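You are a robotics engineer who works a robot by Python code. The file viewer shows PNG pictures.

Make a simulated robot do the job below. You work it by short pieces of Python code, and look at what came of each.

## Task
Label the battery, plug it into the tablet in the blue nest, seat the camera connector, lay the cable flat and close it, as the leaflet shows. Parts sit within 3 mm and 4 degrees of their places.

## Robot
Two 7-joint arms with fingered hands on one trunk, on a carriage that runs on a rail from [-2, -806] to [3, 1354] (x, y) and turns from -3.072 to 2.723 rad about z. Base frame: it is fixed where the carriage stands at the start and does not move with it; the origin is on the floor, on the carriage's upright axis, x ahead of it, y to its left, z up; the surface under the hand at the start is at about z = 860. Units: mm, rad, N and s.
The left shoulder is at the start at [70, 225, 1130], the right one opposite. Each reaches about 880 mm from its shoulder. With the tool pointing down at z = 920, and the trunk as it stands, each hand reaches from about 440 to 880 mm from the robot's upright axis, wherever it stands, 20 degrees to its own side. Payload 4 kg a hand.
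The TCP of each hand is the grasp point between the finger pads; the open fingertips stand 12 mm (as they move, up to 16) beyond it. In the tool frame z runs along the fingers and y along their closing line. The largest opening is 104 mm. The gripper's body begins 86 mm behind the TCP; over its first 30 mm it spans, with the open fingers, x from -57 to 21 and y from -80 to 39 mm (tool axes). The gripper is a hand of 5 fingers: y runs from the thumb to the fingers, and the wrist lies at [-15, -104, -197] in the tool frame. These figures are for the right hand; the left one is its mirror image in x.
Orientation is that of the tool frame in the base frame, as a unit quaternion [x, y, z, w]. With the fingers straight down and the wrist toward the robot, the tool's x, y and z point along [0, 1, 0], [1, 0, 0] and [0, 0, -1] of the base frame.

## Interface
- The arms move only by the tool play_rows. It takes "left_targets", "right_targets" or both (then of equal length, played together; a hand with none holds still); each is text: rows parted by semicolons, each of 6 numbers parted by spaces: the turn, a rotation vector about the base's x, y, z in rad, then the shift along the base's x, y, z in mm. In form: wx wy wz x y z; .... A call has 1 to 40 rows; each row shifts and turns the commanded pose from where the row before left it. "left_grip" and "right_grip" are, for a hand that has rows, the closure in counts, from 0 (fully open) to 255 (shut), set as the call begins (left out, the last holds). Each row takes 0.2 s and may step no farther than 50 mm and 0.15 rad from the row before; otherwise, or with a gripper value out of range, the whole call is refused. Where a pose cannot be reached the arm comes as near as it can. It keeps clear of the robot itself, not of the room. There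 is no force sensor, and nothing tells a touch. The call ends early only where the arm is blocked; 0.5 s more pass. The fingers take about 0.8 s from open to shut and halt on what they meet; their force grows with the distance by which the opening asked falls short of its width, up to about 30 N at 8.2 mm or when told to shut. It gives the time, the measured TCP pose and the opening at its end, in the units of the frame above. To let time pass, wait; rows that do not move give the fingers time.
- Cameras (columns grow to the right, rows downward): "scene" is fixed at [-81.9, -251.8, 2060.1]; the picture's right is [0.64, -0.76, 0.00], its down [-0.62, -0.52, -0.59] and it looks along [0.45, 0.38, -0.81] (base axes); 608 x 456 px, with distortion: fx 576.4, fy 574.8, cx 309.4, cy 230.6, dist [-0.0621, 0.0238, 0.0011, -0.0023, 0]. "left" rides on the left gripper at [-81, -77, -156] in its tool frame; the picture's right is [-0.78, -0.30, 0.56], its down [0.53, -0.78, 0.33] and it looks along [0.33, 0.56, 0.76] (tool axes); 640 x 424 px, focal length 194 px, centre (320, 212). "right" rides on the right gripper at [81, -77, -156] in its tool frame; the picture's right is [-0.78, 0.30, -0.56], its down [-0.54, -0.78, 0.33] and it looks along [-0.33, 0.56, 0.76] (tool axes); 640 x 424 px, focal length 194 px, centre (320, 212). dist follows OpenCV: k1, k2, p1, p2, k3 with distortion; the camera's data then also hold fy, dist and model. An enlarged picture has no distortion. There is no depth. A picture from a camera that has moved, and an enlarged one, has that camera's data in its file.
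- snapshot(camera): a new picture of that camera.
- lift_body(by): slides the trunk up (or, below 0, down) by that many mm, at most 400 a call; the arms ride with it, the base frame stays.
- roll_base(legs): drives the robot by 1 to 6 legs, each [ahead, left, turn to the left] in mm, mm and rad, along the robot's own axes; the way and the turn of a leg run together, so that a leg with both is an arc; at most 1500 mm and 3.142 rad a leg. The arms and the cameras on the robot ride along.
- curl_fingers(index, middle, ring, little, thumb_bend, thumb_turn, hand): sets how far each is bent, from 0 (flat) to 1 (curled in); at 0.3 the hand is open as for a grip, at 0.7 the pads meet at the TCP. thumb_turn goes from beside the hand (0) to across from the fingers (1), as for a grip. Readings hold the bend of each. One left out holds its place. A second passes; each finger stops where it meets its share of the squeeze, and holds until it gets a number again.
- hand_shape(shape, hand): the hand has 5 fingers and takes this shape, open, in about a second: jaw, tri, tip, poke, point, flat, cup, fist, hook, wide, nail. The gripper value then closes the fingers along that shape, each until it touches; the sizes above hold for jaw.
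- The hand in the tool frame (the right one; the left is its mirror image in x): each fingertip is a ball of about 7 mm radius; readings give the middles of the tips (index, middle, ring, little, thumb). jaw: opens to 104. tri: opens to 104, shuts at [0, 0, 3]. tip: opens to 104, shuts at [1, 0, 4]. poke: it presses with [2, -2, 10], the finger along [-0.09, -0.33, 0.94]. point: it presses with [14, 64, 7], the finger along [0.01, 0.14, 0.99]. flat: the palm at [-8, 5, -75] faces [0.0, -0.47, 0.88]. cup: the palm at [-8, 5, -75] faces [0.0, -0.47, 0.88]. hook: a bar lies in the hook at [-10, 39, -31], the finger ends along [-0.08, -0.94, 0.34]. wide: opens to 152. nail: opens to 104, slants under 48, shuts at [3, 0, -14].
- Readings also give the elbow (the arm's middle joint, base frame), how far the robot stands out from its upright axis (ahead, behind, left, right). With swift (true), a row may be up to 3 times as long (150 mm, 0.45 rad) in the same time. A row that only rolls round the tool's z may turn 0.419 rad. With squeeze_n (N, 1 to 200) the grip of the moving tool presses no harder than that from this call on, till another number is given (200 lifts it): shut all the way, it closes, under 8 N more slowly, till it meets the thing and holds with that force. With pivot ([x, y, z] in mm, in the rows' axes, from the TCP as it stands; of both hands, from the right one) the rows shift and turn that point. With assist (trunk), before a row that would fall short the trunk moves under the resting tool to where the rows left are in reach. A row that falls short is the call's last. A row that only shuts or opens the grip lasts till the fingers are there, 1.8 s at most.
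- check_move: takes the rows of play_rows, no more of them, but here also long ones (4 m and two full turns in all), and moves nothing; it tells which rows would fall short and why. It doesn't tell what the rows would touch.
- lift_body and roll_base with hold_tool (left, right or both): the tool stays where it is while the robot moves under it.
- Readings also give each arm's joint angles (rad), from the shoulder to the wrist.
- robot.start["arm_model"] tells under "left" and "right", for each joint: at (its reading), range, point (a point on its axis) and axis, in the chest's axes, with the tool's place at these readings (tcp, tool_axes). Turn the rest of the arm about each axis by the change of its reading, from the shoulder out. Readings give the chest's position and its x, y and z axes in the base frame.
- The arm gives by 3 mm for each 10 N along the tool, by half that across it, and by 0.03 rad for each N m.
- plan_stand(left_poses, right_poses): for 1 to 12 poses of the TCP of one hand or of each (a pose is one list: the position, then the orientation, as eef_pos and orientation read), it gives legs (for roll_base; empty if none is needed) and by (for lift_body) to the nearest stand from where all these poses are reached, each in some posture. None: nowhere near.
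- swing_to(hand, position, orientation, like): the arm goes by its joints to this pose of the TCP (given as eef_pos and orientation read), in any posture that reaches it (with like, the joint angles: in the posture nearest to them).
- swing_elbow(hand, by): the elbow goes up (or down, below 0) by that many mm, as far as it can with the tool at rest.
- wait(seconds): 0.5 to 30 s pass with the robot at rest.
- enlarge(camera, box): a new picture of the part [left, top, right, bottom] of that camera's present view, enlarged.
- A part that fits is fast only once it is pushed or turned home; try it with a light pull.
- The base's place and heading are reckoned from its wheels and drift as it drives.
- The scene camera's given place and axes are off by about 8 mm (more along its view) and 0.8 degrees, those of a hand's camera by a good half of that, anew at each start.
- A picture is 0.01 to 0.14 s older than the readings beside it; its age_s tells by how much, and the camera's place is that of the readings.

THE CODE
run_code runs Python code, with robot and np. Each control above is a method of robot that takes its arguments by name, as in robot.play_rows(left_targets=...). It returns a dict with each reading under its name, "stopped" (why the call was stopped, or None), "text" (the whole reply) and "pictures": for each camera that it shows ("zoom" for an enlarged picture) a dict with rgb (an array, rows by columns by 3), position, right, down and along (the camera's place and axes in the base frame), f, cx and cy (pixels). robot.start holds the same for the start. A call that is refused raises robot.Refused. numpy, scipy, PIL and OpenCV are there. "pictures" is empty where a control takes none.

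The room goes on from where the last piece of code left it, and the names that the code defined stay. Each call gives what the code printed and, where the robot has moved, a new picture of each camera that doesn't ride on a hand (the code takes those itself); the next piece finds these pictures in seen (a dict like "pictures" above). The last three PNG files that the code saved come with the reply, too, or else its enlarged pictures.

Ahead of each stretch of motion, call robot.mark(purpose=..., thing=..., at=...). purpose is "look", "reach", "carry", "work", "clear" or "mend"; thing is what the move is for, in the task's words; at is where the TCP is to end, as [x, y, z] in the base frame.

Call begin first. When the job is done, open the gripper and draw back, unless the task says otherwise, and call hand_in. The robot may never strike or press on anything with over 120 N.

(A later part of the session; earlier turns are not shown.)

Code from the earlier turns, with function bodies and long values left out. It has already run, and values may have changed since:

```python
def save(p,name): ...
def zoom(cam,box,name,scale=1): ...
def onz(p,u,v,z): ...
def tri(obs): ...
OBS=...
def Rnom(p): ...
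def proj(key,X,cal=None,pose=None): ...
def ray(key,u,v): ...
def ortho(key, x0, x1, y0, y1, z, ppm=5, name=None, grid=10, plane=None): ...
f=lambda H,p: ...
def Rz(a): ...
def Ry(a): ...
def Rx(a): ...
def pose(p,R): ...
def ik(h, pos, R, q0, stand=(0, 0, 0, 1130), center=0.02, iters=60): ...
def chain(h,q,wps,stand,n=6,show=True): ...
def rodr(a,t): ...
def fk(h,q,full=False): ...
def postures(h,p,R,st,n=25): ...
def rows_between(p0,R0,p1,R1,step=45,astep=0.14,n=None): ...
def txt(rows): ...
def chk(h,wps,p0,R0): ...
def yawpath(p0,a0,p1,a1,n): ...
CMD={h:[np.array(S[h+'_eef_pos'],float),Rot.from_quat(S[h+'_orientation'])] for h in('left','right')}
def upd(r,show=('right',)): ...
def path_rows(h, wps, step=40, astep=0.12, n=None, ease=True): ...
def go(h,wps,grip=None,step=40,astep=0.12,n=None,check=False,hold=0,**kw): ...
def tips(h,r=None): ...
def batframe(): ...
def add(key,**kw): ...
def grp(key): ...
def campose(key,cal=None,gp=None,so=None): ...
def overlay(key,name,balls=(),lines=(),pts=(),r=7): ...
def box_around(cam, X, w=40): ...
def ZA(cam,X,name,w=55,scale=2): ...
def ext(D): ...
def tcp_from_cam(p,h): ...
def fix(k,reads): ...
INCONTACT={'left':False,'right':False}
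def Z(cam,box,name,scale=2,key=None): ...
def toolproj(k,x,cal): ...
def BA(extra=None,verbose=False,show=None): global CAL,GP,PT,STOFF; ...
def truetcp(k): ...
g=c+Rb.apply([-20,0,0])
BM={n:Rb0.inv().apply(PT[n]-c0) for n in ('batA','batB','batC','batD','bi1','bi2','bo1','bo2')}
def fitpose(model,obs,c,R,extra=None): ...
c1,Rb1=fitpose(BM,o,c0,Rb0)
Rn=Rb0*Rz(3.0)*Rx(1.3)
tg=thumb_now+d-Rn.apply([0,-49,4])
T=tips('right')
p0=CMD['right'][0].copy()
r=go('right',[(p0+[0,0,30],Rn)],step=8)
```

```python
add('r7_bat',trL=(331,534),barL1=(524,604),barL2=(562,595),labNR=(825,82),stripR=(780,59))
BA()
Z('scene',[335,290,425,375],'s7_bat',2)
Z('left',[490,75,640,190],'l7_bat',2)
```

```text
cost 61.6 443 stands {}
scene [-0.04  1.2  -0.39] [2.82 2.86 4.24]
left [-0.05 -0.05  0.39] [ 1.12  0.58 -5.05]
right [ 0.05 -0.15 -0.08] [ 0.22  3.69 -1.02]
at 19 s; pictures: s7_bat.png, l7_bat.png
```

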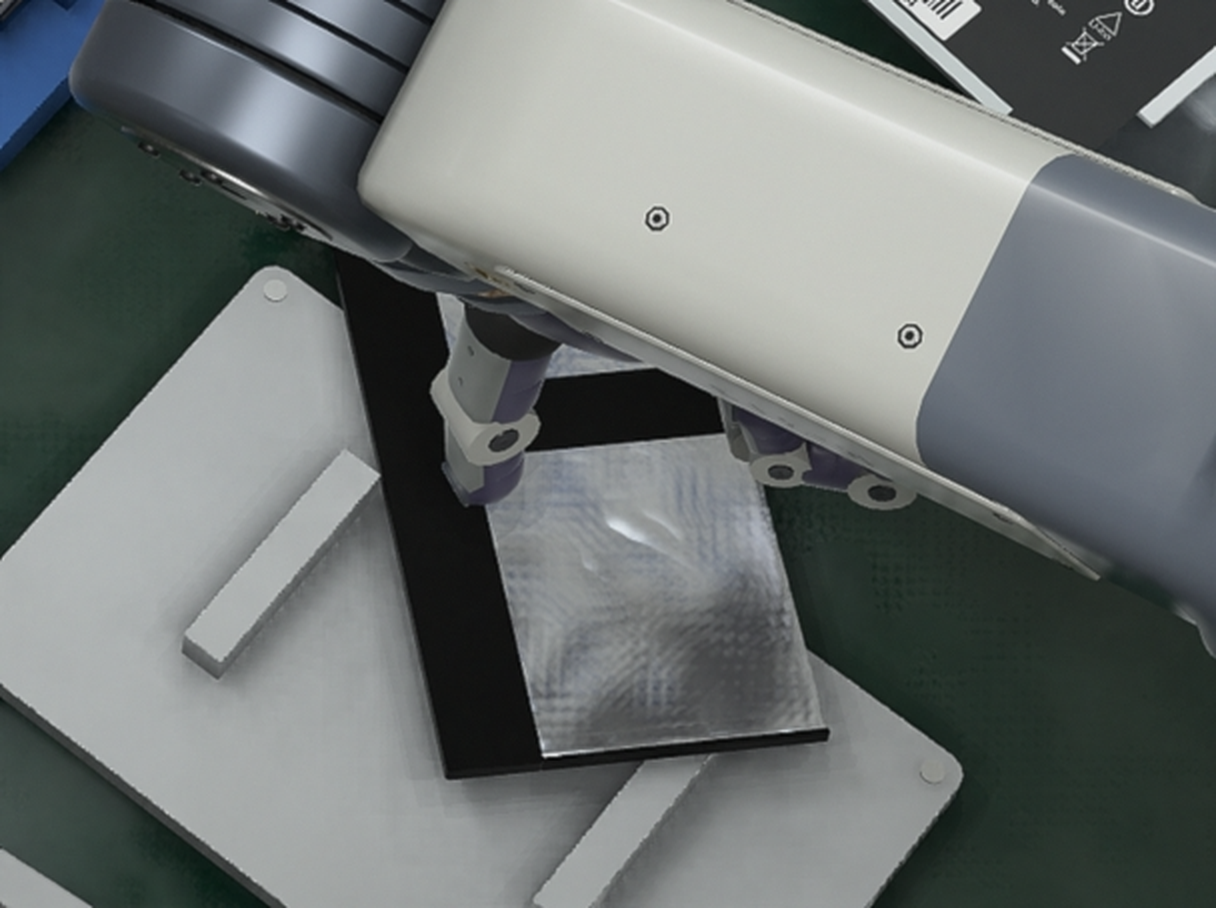

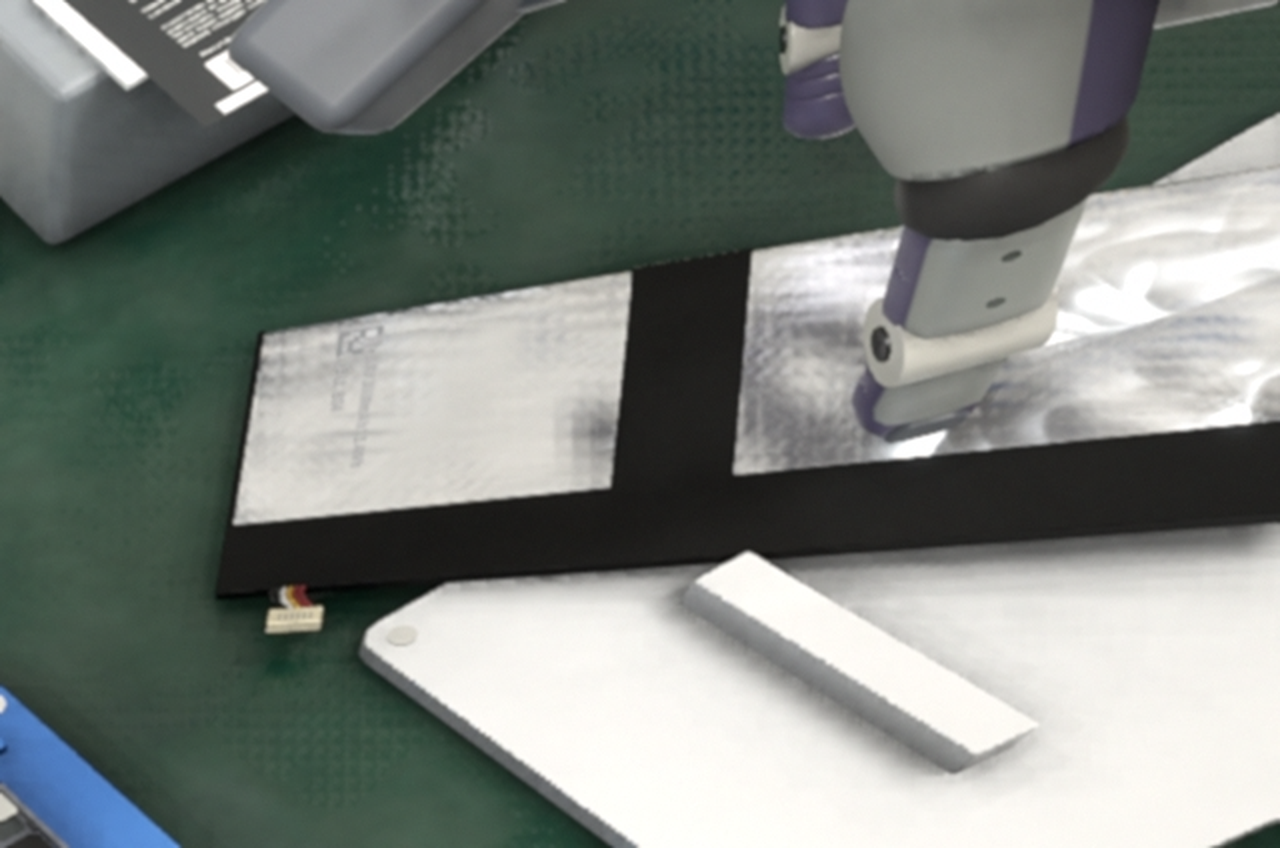

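```python
o=[('r7_bat','batA',238,383),('r7_bat','batB',478,157),('r7_bat','batD',772,724),('r7_bat','bi1',543,472),('r7_bat','bi2',598,510),('r7_bat','bo1',653,300),('r7_bat','bo2',699,336),
('l7_bat','bi1',611,488),('l7_bat','bi2',733,474),('l7_bat','bo1',633,270),('l7_bat','bo2',751,250),('l7_bat','batB',258,332),('l7_bat','batA',217,594),('s7_bat','batD',445,768),('s7_bat','batC',829,729)]
c2,Rb2=fitpose(BM,o,c1,Rb1);print(c2,Rb2.as_matrix());print(c2+Rb2.apply([BM['bat'+k] for k in 'ABCD']))
print('bar',PT['barL1'],PT['barL2'],'tray',PT['trL'])
print('right bar',onz('r7_bat',832,714,PT['barL1'][2]),onz('r7_bat',857,707,PT['barL1'][2]),onz('s7_bat',536,901,PT['barL1'][2]))
print('left bar near',onz('l7_bat',1039,725,PT['barL1'][2]),onz('l7_bat',973,755,PT['barL1'][2]),onz('l7_bat',955,771,PT['trL'][2]))
for s in (-10,-15,-20,-25,-30,-40): print(s,c2+Rb2.apply([s,-48,0]),c2+Rb2.apply([s,47,0]))
Bc=c2+Rb2.apply([BM['bat'+k] for k in 'ABCD'])
overlay('r7_bat','a',[],[Bc]);ortho('r7_bat',380,600,-130,90,868,4.5,'b')
```

```text
px [0.2 1.7 1.  2.4 1.8 1.3 0.8 1.5 1.4 1.9 2.4 2.  0.9 3.5 2.7]
[482.86 -14.61 870.55] [[ 0.68  0.73 -0.09]
 [ 0.73 -0.68 -0.06]
 [-0.11 -0.02 -0.99]]
[[506.32  69.32 863.12]
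 [564.9   14.68 861.53]
 [459.58 -98.29 877.96]
 [400.63 -44.14 879.61]]
bar [447.8   16.94 873.51] [447.52   7.4  873.55] tray [471.84  53.48 864.76]
right bar [392.45 -70.86 873.51] [390.64 -81.21 873.51] [392.2  -73.63 873.51]
left bar near [391.85   7.92 873.51] [392.1   17.9  873.51] [392.39  16.82 864.76]
-10 [441.04  10.91 872.55] [510.39 -53.99 870.69]
-15 [437.65   7.27 873.08] [507.   -57.63 871.22]
-20 [434.26   3.63 873.61] [503.61 -61.27 871.75]
-25 [430.87  -0.   874.14] [500.22 -64.9  872.28]
-30 [427.48  -3.64 874.67] [496.83 -68.54 872.81]
-40 [420.7  -10.92 875.72] [490.05 -75.82 873.87]
at 19 s; pictures: a.png, b.png
```

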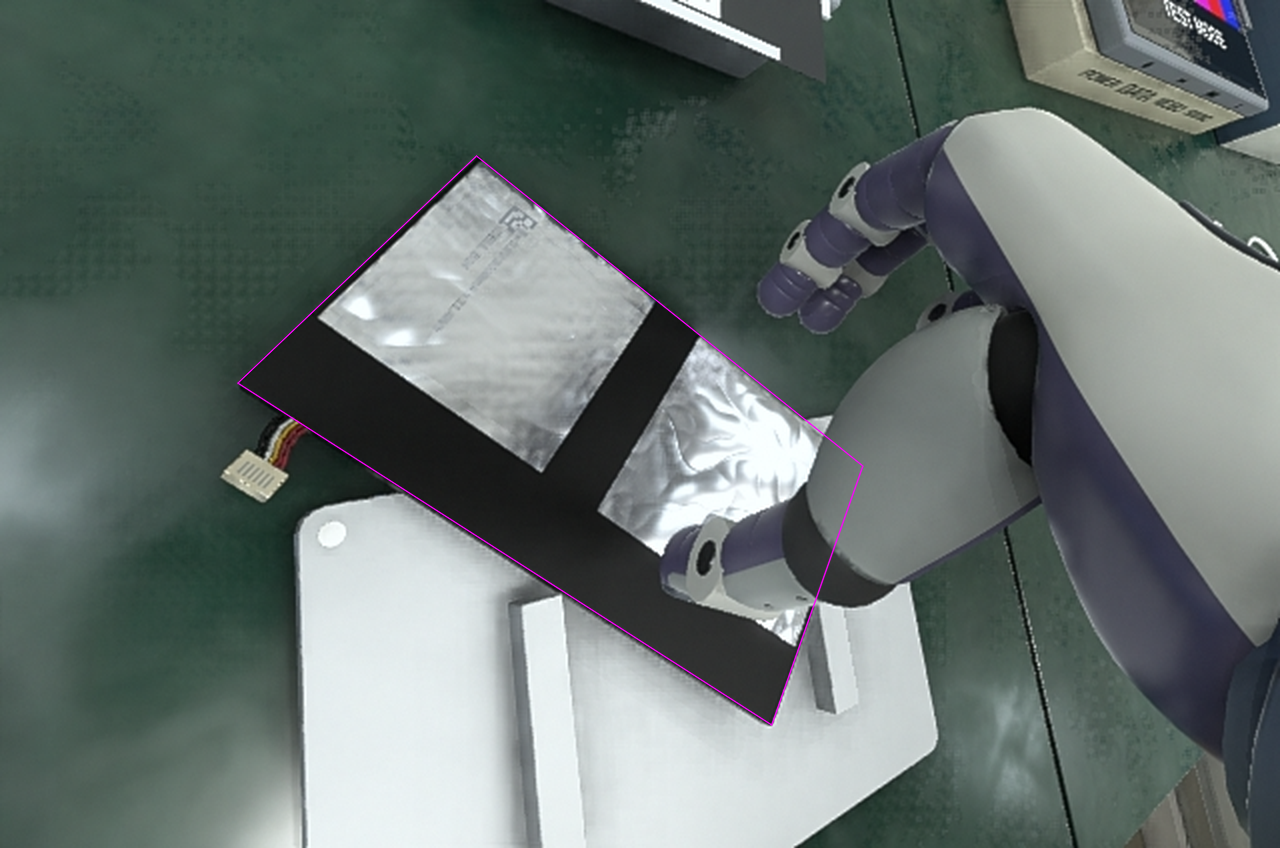

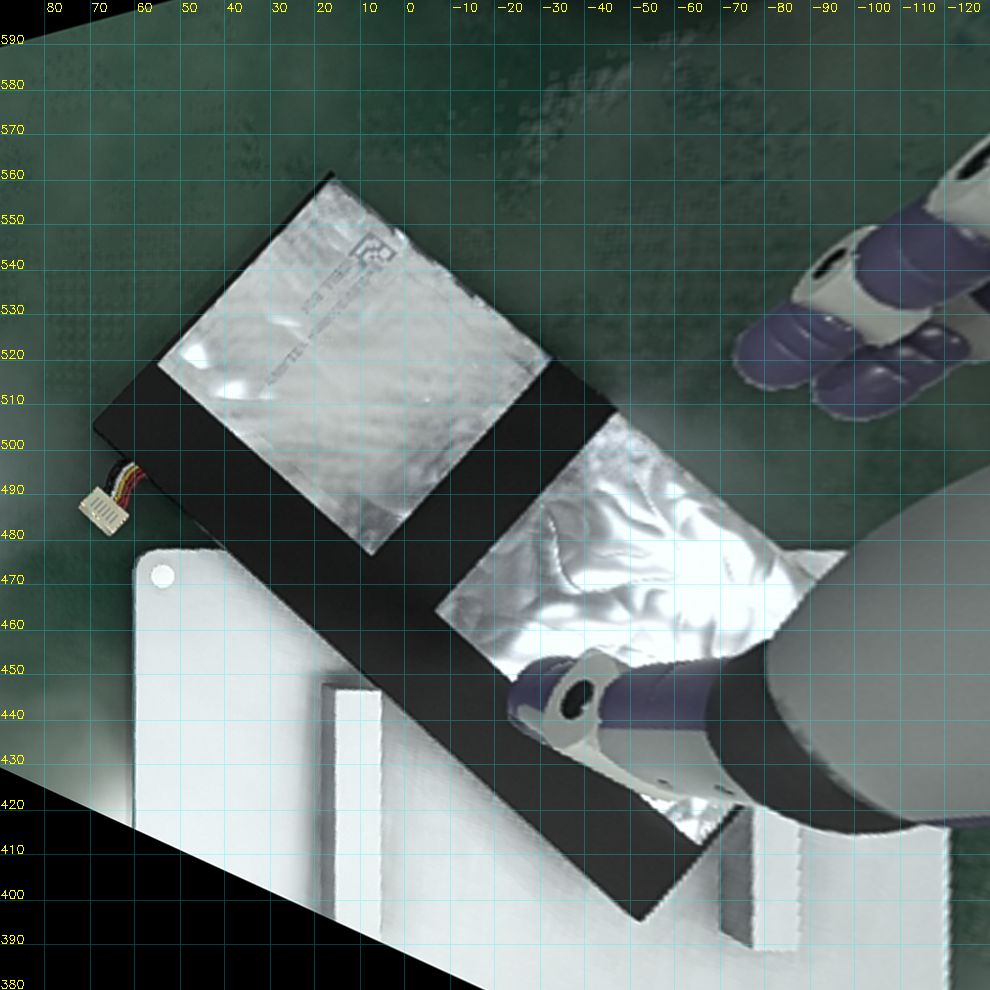

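```python
add('r6_bat',trL=(353,542),barL1=(573,618),barL2=(610,609))
add('r5_bat',trL=(352,544),barL1=(575,619),barL2=(614,611))
BA()
o=[('r6_bat','batA',283,316),('r6_bat','batB',519,70),('r6_bat','batD',866,666),('r6_bat','bi1',614,408),('r6_bat','bi2',675,448),('r6_bat','bo1',715,226),('r6_bat','bo2',764,262),
('l6_hand','bi1',433,618),('l6_hand','bi2',581,594),('l6_hand','bo1',432,357),('l6_hand','bo2',577,326)]
c6,Rb6=fitpose(BM,o,c1,Rb1);t,Rt=truetcp('r6_bat');T6=Rt.apply([[4.6,38.1,4.0],[-11.1,37.8,5.0],[1.3,-53.6,1.7]])+t
print(t,T6,'\n',Rb6.inv().apply(T6-c6),np.degrees((Rt.inv()*Rb6).as_rotvec()));print(c6+Rb6.apply([BM['bat'+k] for k in 'ABCD']))
o=[('r5_bat','batA',280,331),('r5_bat','batB',504,68),('r5_bat','batD',873,644),('r5_bat','bi1',616,404),('r5_bat','bi2',677,440),('r5_bat','bo1',710,217),('r5_bat','bo2',759,251),
('l5_hand','bi1',432,611),('l5_hand','bi2',583,584),('l5_hand','bo1',411,355),('l5_hand','bo2',553,319)]
c5,Rb5=fitpose(BM,o,c1,Rb1);t,Rt=truetcp('r5_bat');T5=Rt.apply([[8.3,43.9,3.2],[-8.4,46.0,4.6],[0.4,-52.4,4.0]])+t
print(t,T5,'\n',Rb5.inv().apply(T5-c5),np.degrees((Rt.inv()*Rb5).as_rotvec()));print(c5+Rb5.apply([BM['bat'+k] for k in 'ABCD']))
T=tips('right')
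ZA('left',T[4],'a',30);ZA('scene',T[4],'b',25)
```

```text
cost 78.2 467 stands {}
scene [-0.03  1.22 -0.43] [2.53 3.17 2.91]
left [-0.02 -0.06  0.35] [ 1.22  0.96 -4.87]
right [ 0.06 -0.12 -0.08] [ 0.13  3.78 -0.9 ]
barL1 [448.23  16.44 872.61] sd [0.59 0.89 1.25] px [1.0, 0.7, 3.0, 2.9, 3.8, 0.3, 0.2, 2.8, 3.9]
px [1.7 3.  2.8 3.5 4.3 2.8 3.5 2.4 3.2 0.8 3.2]
[489.79 -41.52 875.47] [[523.12 -60.2  870.08]
 [513.75 -72.83 870.71]
 [446.8   -9.44 874.96]] 
 [[-12.94  44.48   0.96]
 [-28.63  45.29   1.91]
 [-22.77 -46.72  -2.31]] [-0.6   0.19  4.09]
[[ 515.39   63.31  862.49]
 [ 577.26   12.4   861.92]
 [ 478.94 -106.81  877.57]
 [ 416.72  -56.41  878.19]]
px [1.1 1.7 0.7 1.5 0.9 1.4 0.4 1.7 0.4 0.6 1.6]
[489.94 -41.77 874.23] [[530.15 -60.83 869.1 ]
 [522.1  -75.68 869.37]
 [447.26 -11.22 871.53]] 
 [[-12.06  47.65   1.79]
 [-28.72  50.03   3.24]
 [-21.83 -48.46  -0.07]] [-1.58  0.01  1.11]
[[ 513.04   63.3   861.23]
 [ 577.48   15.68  861.56]
 [ 485.37 -108.35  877.59]
 [ 420.62  -61.26  877.31]]
at 19 s; pictures: a.png, b.png
```

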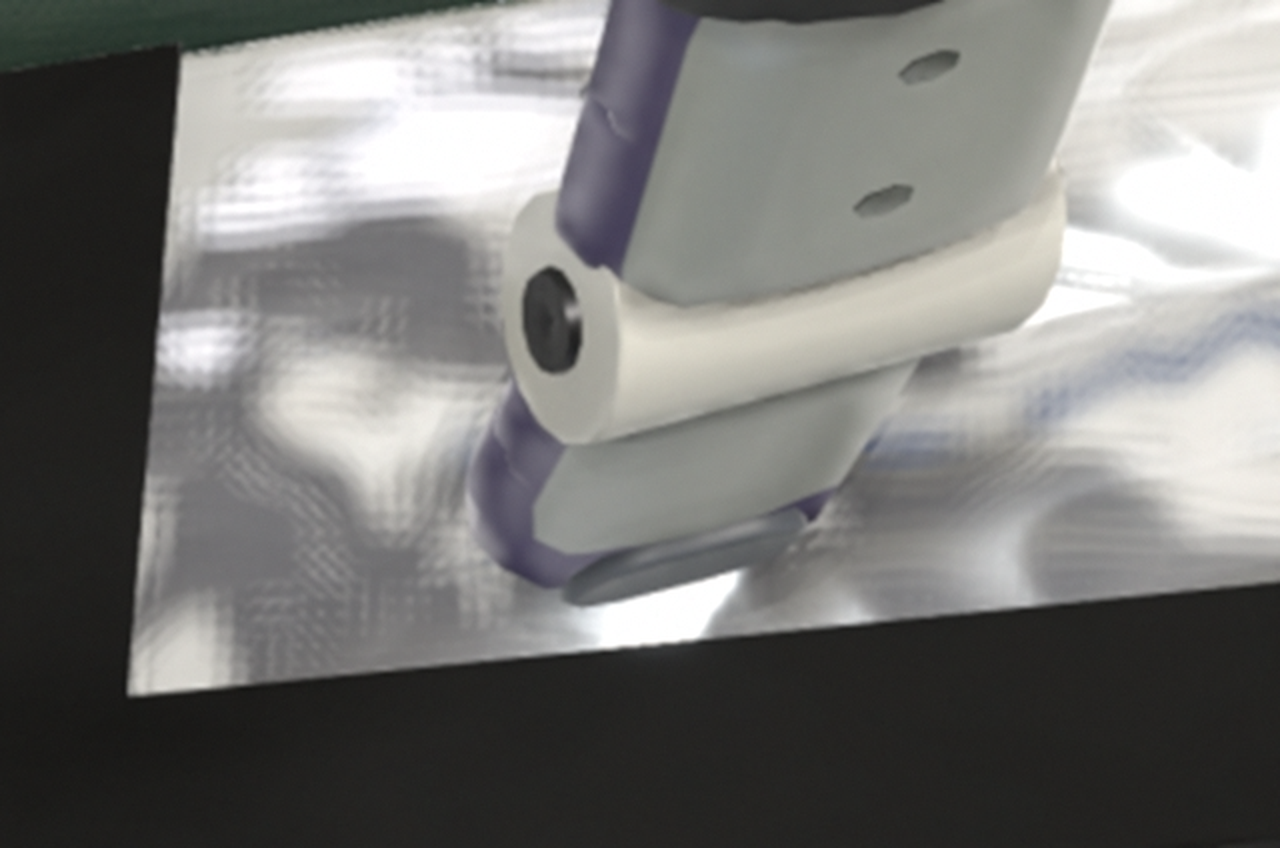

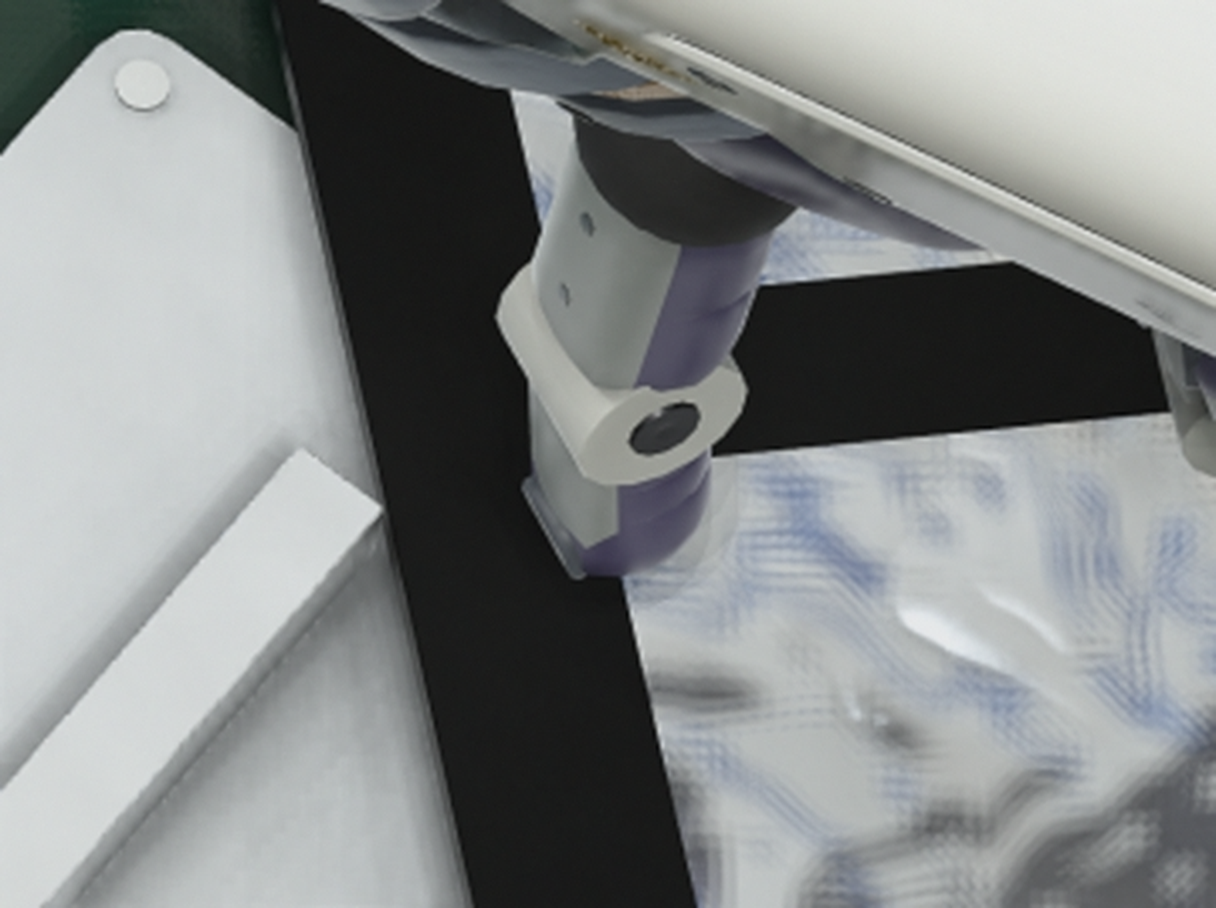

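```python
o=[('r7_bat','batA',238,383),('r7_bat','batB',478,157),('r7_bat','batD',772,724),('r7_bat','bi1',543,472),('r7_bat','bi2',598,510),('r7_bat','bo1',653,300),('r7_bat','bo2',699,336),
('l7_bat','bi1',611,488),('l7_bat','bi2',733,474),('l7_bat','bo1',633,270),('l7_bat','bo2',751,250),('l7_bat','batB',258,332),('l7_bat','batA',217,594),('s7_bat','batD',445,768),('s7_bat','batC',829,729)]
for n in ('barL1','barL2'): OBS[n]=[x for x in OBS[n] if x[0] not in('r5_bat','r6_bat')]
BA(show=['bar','trL'])
c2,Rb2=fitpose(BM,o,c1,Rb1)
t7,_=truetcp('r7_bat');OFF=t7-CMD['right'][0];print('true-cmd',OFF,[truetcp(k)[0] for k in('r2_bat','r3_bat','r5_bat','r6_bat')])
OFF=np.array([0,-0.7,1.2])
Rg=Rb2*Rz(-4)*Ry(2.5)*Rx(0.4)
thumb=c2+Rb2.apply([-33.5,-48,2.6]);tg=thumb-Rg.apply([0,-48,4.2]);print(thumb,tg)
robot.mark(purpose='mend',thing='battery',at=[float(v) for v in tg])
upd(robot.hand_shape(shape='jaw',hand='right'))
go('right',[(tg-OFF+Rb2.apply([0,0,-16]),Rg)],grip=32,step=10,astep=0.06,squeeze_n=200)
Z('right',[170,140,400,370],'r8_bat',2)
T=tips('right');print(Rb2.inv().apply(T-c2))
overlay('r8_bat','r8_bat',T,[c2+Rb2.apply([BM['bat'+k] for k in 'ABCD'])])
ZA('left',T[4],'l8',54);overlay('l8','l8',T,pts=[T[4]+Rb2.apply([0,0,16+7.5])])
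```

```text
cost 62.2 459 stands {}
scene [-0.03  1.22 -0.41] [2.63 3.1  4.23]
left [-0.03 -0.06  0.38] [ 1.24  0.58 -4.91]
right [ 0.07 -0.14 -0.07] [ 0.21  3.79 -0.91]
trL [472.1   53.36 864.61] sd [0.62 0.85 1.33] px [1.1, 0.3, 1.5, 0.7, 1.7, 1.0, 0.4, 0.5, 0.1, 0.2]
barL1 [448.05  16.81 873.36] sd [0.59 0.89 1.29] px [0.5, 0.7, 3.2, 2.1, 2.6, 1.4, 1.2]
barL2 [447.77   7.27 873.4 ] sd [0.58 0.89 1.29] px [1.5, 0.3, 1.2, 2.0, 1.0, 0.8, 0.7]
px [0.2 1.7 1.  2.4 1.8 1.3 0.8 1.6 1.4 1.9 2.4 2.  0.9 3.5 2.7]
true-cmd [-0.42  0.43  0.94] [array([491.54, -41.55, 900.48]), array([491.14, -43.57, 877.64]), array([490.31, -41.86, 874.  ]), array([490.09, -41.62, 874.45])]
[425.13  -6.49 872.29] [462.61 -36.66 874.87]
right t 20.1 pos [489.6 -40.9 905.1] err [0.07 0.09 1.54] rerr deg [ 0.15 -0.05  0.01] gap 96.7 
  q [ 1.8   0.23 -1.89  1.88 -1.87  1.71 -0.93] bend [0.33, 0.3, 0.36, 0.43, 0.33, 0.97] 
  tips [[5.9, 56.2, 2.9], [-11.0, 59.2, 4.9], [-28.8, 50.3, 1.4], [-42.9, 46.2, -14.2], [0.3, -58.7, 2.6]]
right t 21.6 pos [464.5 -36.4 890.4] err [ 0.51 -1.47  0.82] rerr deg [0.33 0.1  0.04] gap 90.5 
  q [ 1.79  0.22 -1.9   1.95 -1.85  1.72 -0.76] bend [0.35, 0.35, 0.35, 0.37, 0.36, 0.98] 
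  tips [[6.1, 52.9, 4.3], [-10.9, 53.9, 4.8], [-26.3, 52.7, 0.3], [-41.9, 50.8, -16.2], [0.1, -53.3, 3.7]]
[[-20.43  53.09 -12.24]
 [-37.28  55.29 -10.93]
 [-52.91  55.25 -14.72]
 [-69.35  54.71 -30.49]
 [-34.03 -52.4  -13.81]]
at 22 s; pictures: scene, r8_bat.png, l8.png
```

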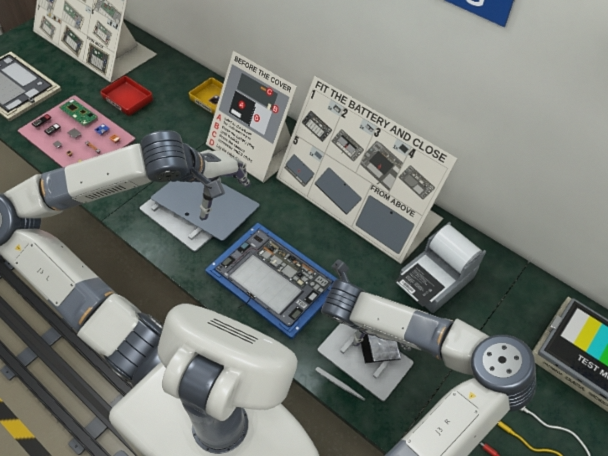

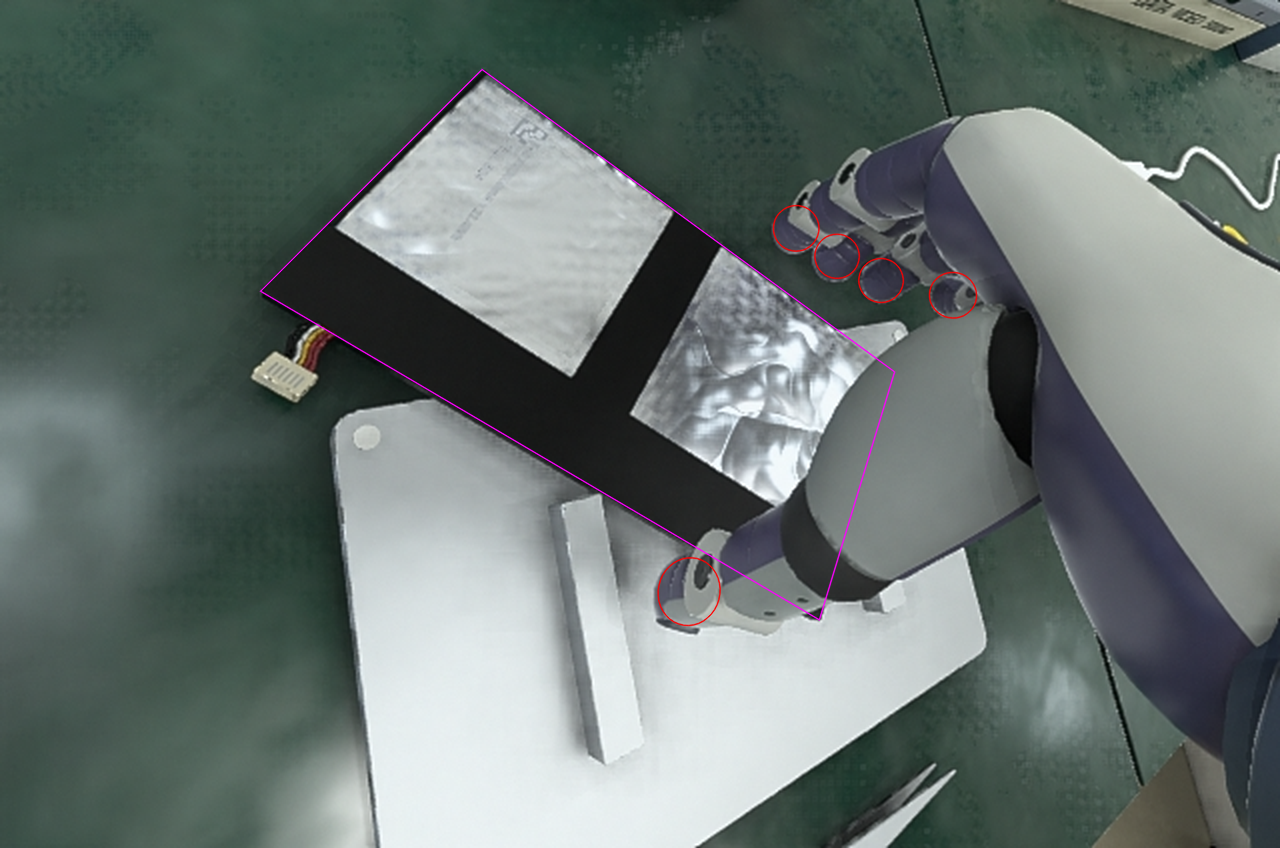

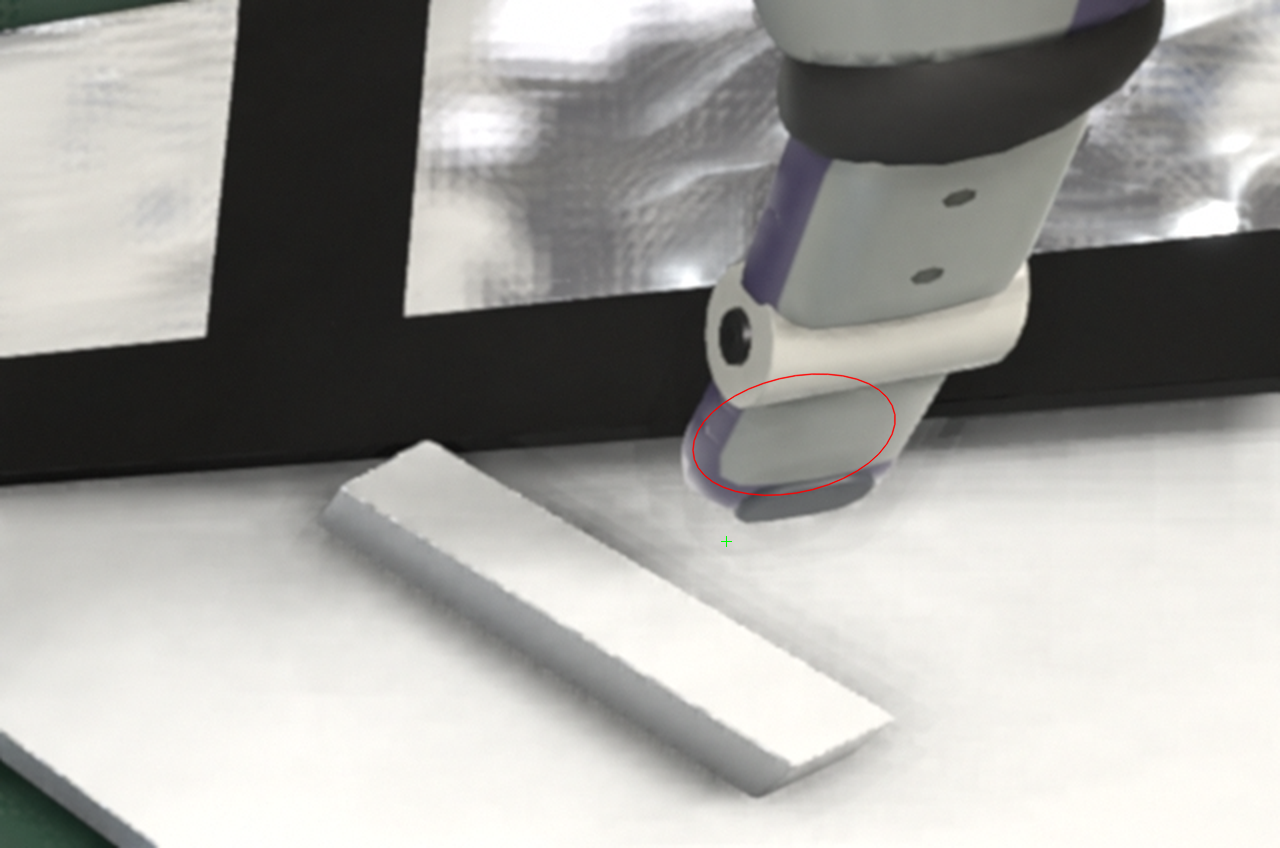

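```python
tg2=CMD['right'][0]+Rb2.apply([0,0.3,16.6])
go('right',[(tg2,Rg)],step=8)
print(Rb2.inv().apply(tips('right')-c2))
r=go('right',[(tg2,Rg)],grip=255,n=1,squeeze_n=12)
print(Rb2.inv().apply(tips('right')-c2))
INCONTACT['right']=True
Z('right',[170,140,400,370],'r9_bat',2);ZA('left',tips('right')[4],'l9_hand',70)
T=tips('right');ZA('right',T[1],'r9_idx',54)
```

```text
right t 22.6 pos [463.6 -37.6 873.8] err [ 0.82 -1.4   0.73] rerr deg [0.23 0.05 0.15] gap 90.4 
  q [ 1.76  0.21 -1.92  1.95 -1.88  1.7  -0.75] bend [0.35, 0.35, 0.35, 0.37, 0.36, 0.98] 
  tips [[6.1, 52.9, 4.3], [-10.9, 53.9, 4.8], [-26.3, 52.7, 0.3], [-41.9, 50.8, -16.2], [0.1, -53.3, 3.7]]
[[-20.08  53.56   4.32]
 [-36.92  55.79   5.61]
 [-52.56  55.77   1.81]
 [-68.99  55.22 -13.97]
 [-33.85 -51.9    2.95]]
right t 23.7 pos [462.8 -35.7 875.5] err [0.02 0.5  2.43] rerr deg [0.23 0.3  0.15] gap 78.6 
  q [ 1.76  0.21 -1.92  1.95 -1.88  1.7  -0.75] bend [0.39, 0.4, 0.42, 0.43, 0.41, 0.99] 
  tips [[6.0, 46.4, 4.8], [-11.3, 45.8, 3.3], [-26.8, 44.0, 0.5], [-43.2, 44.0, -13.1], [0.1, -44.9, 3.0]]
[[-19.98  45.15   3.19]
 [-37.32  45.83   2.44]
 [-53.02  45.21   0.29]
 [-69.93  46.62 -12.58]
 [-32.62 -45.44   0.43]]
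at 24 s; pictures: scene, r9_bat.png, l9_hand.png, r9_idx.png
```

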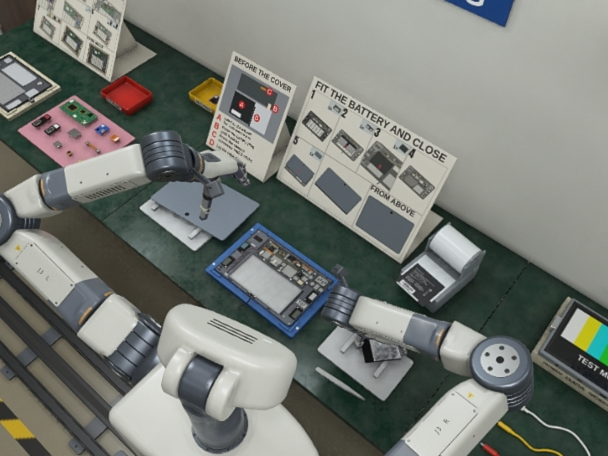

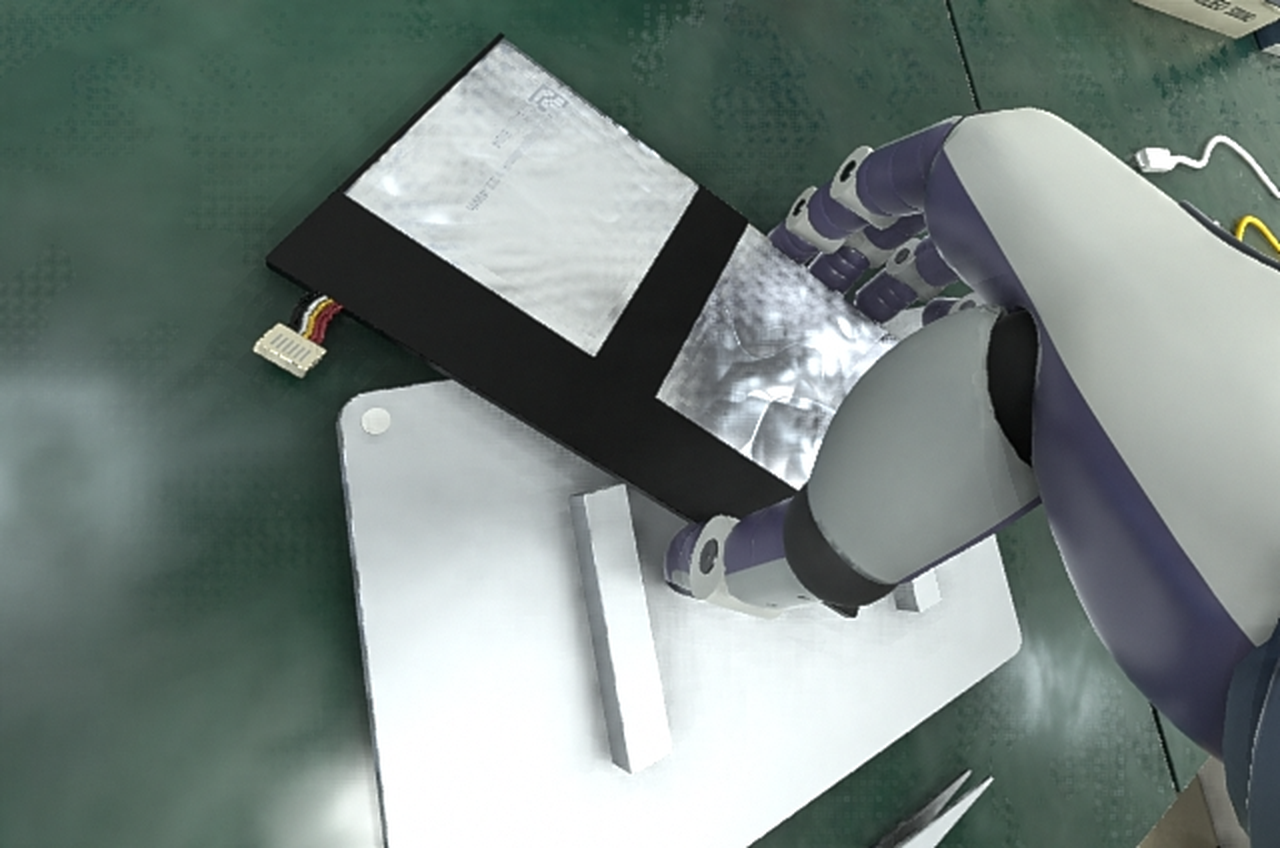

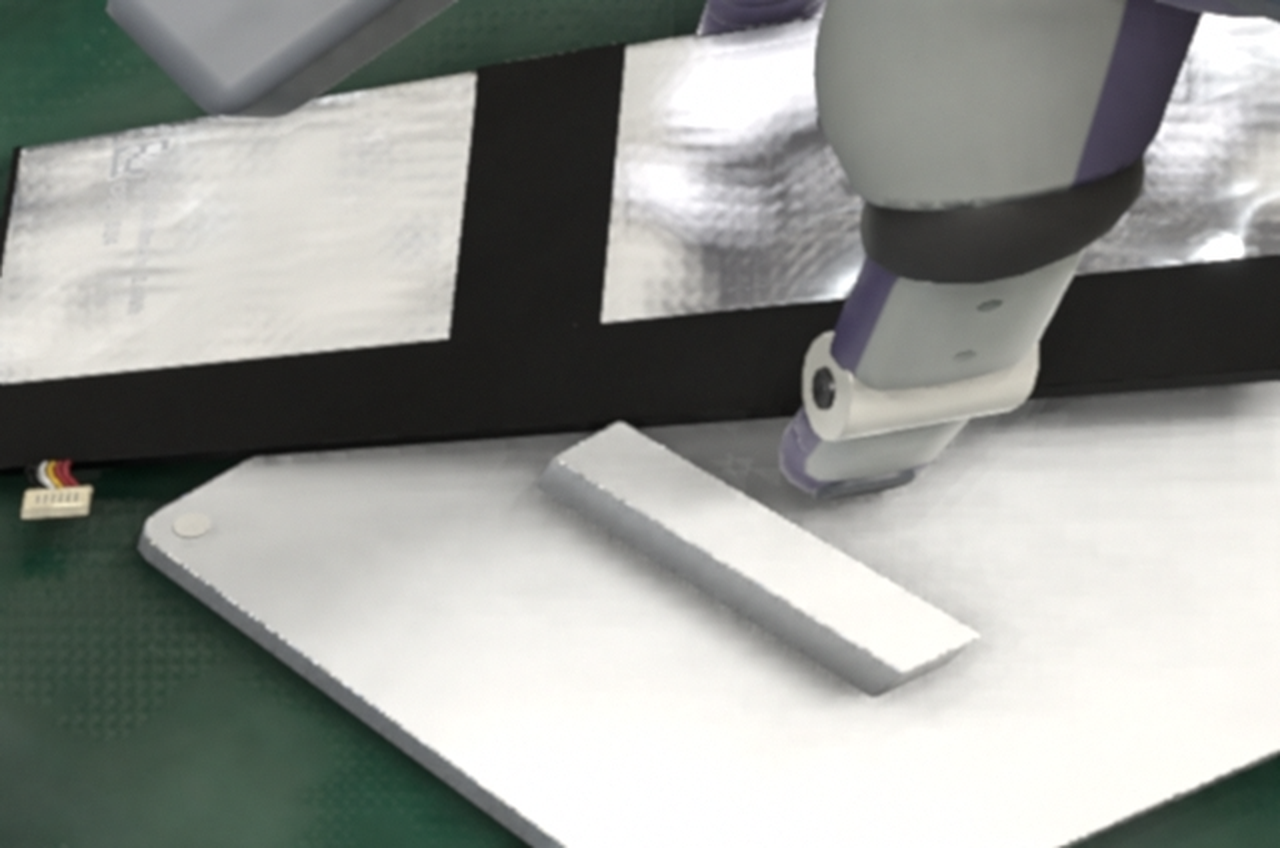

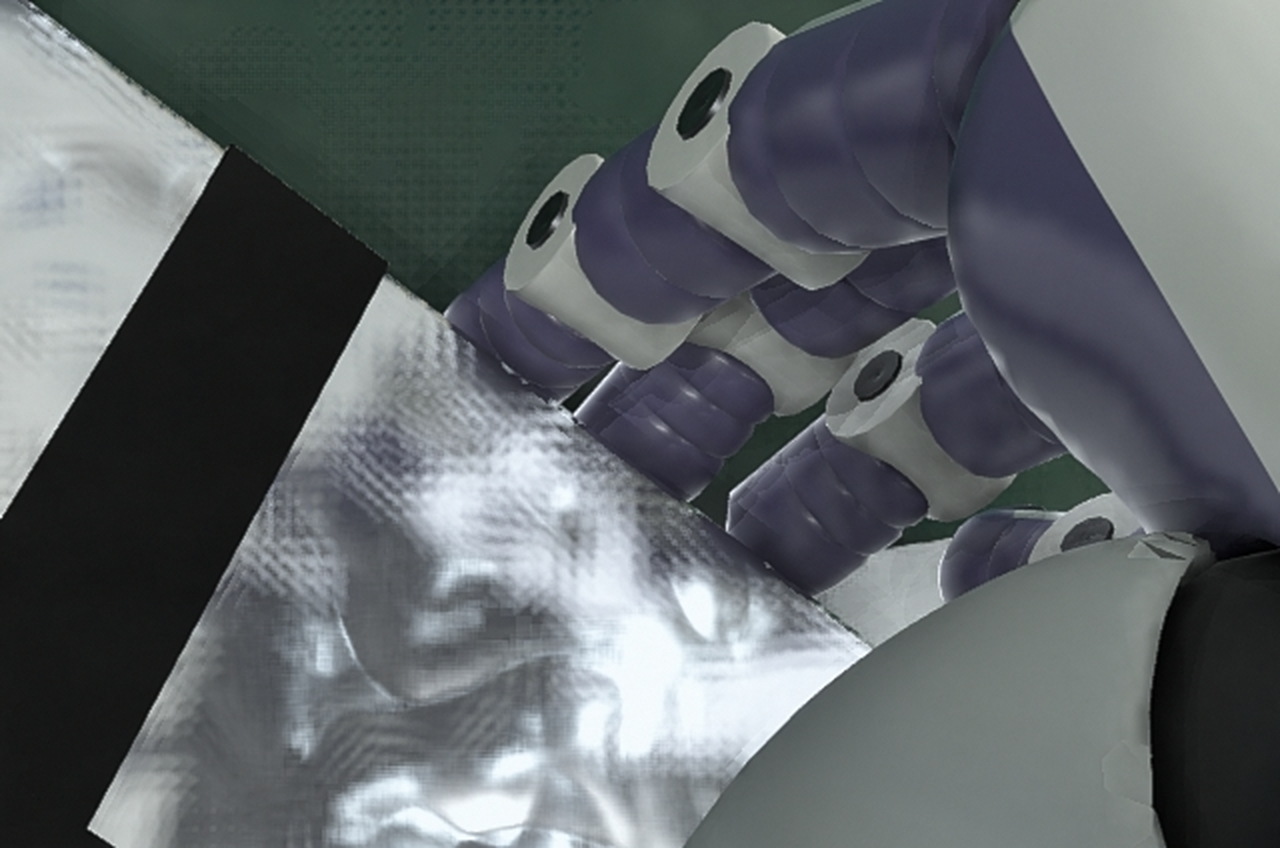

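```python
robot.mark(purpose='carry',thing='battery',at=[413,290,890])
p0=CMD['right'][0].copy()
r=go('right',[(p0+[0,0,14],Rg)],step=4)
INCONTACT['right']=False
Z('right',[170,140,400,370],'r10_bat',2);ZA('left',tips('right')[4],'l10_hand',80)
```

```text
right t 25.0 pos [462.1 -36.7 887.1] err [-0.68 -0.5   0.03] rerr deg [ 0.02 -0.05  0.16] gap 78.1 
  q [ 1.78  0.22 -1.91  1.96 -1.86  1.72 -0.76] bend [0.39, 0.4, 0.42, 0.43, 0.41, 0.99] 
  tips [[6.0, 46.4, 4.8], [-11.1, 44.8, 3.3], [-26.8, 44.0, 0.5], [-43.2, 44.0, -13.1], [0.1, -44.9, 3.0]]
at 25 s; pictures: scene, r10_bat.png, l10_hand.png
```

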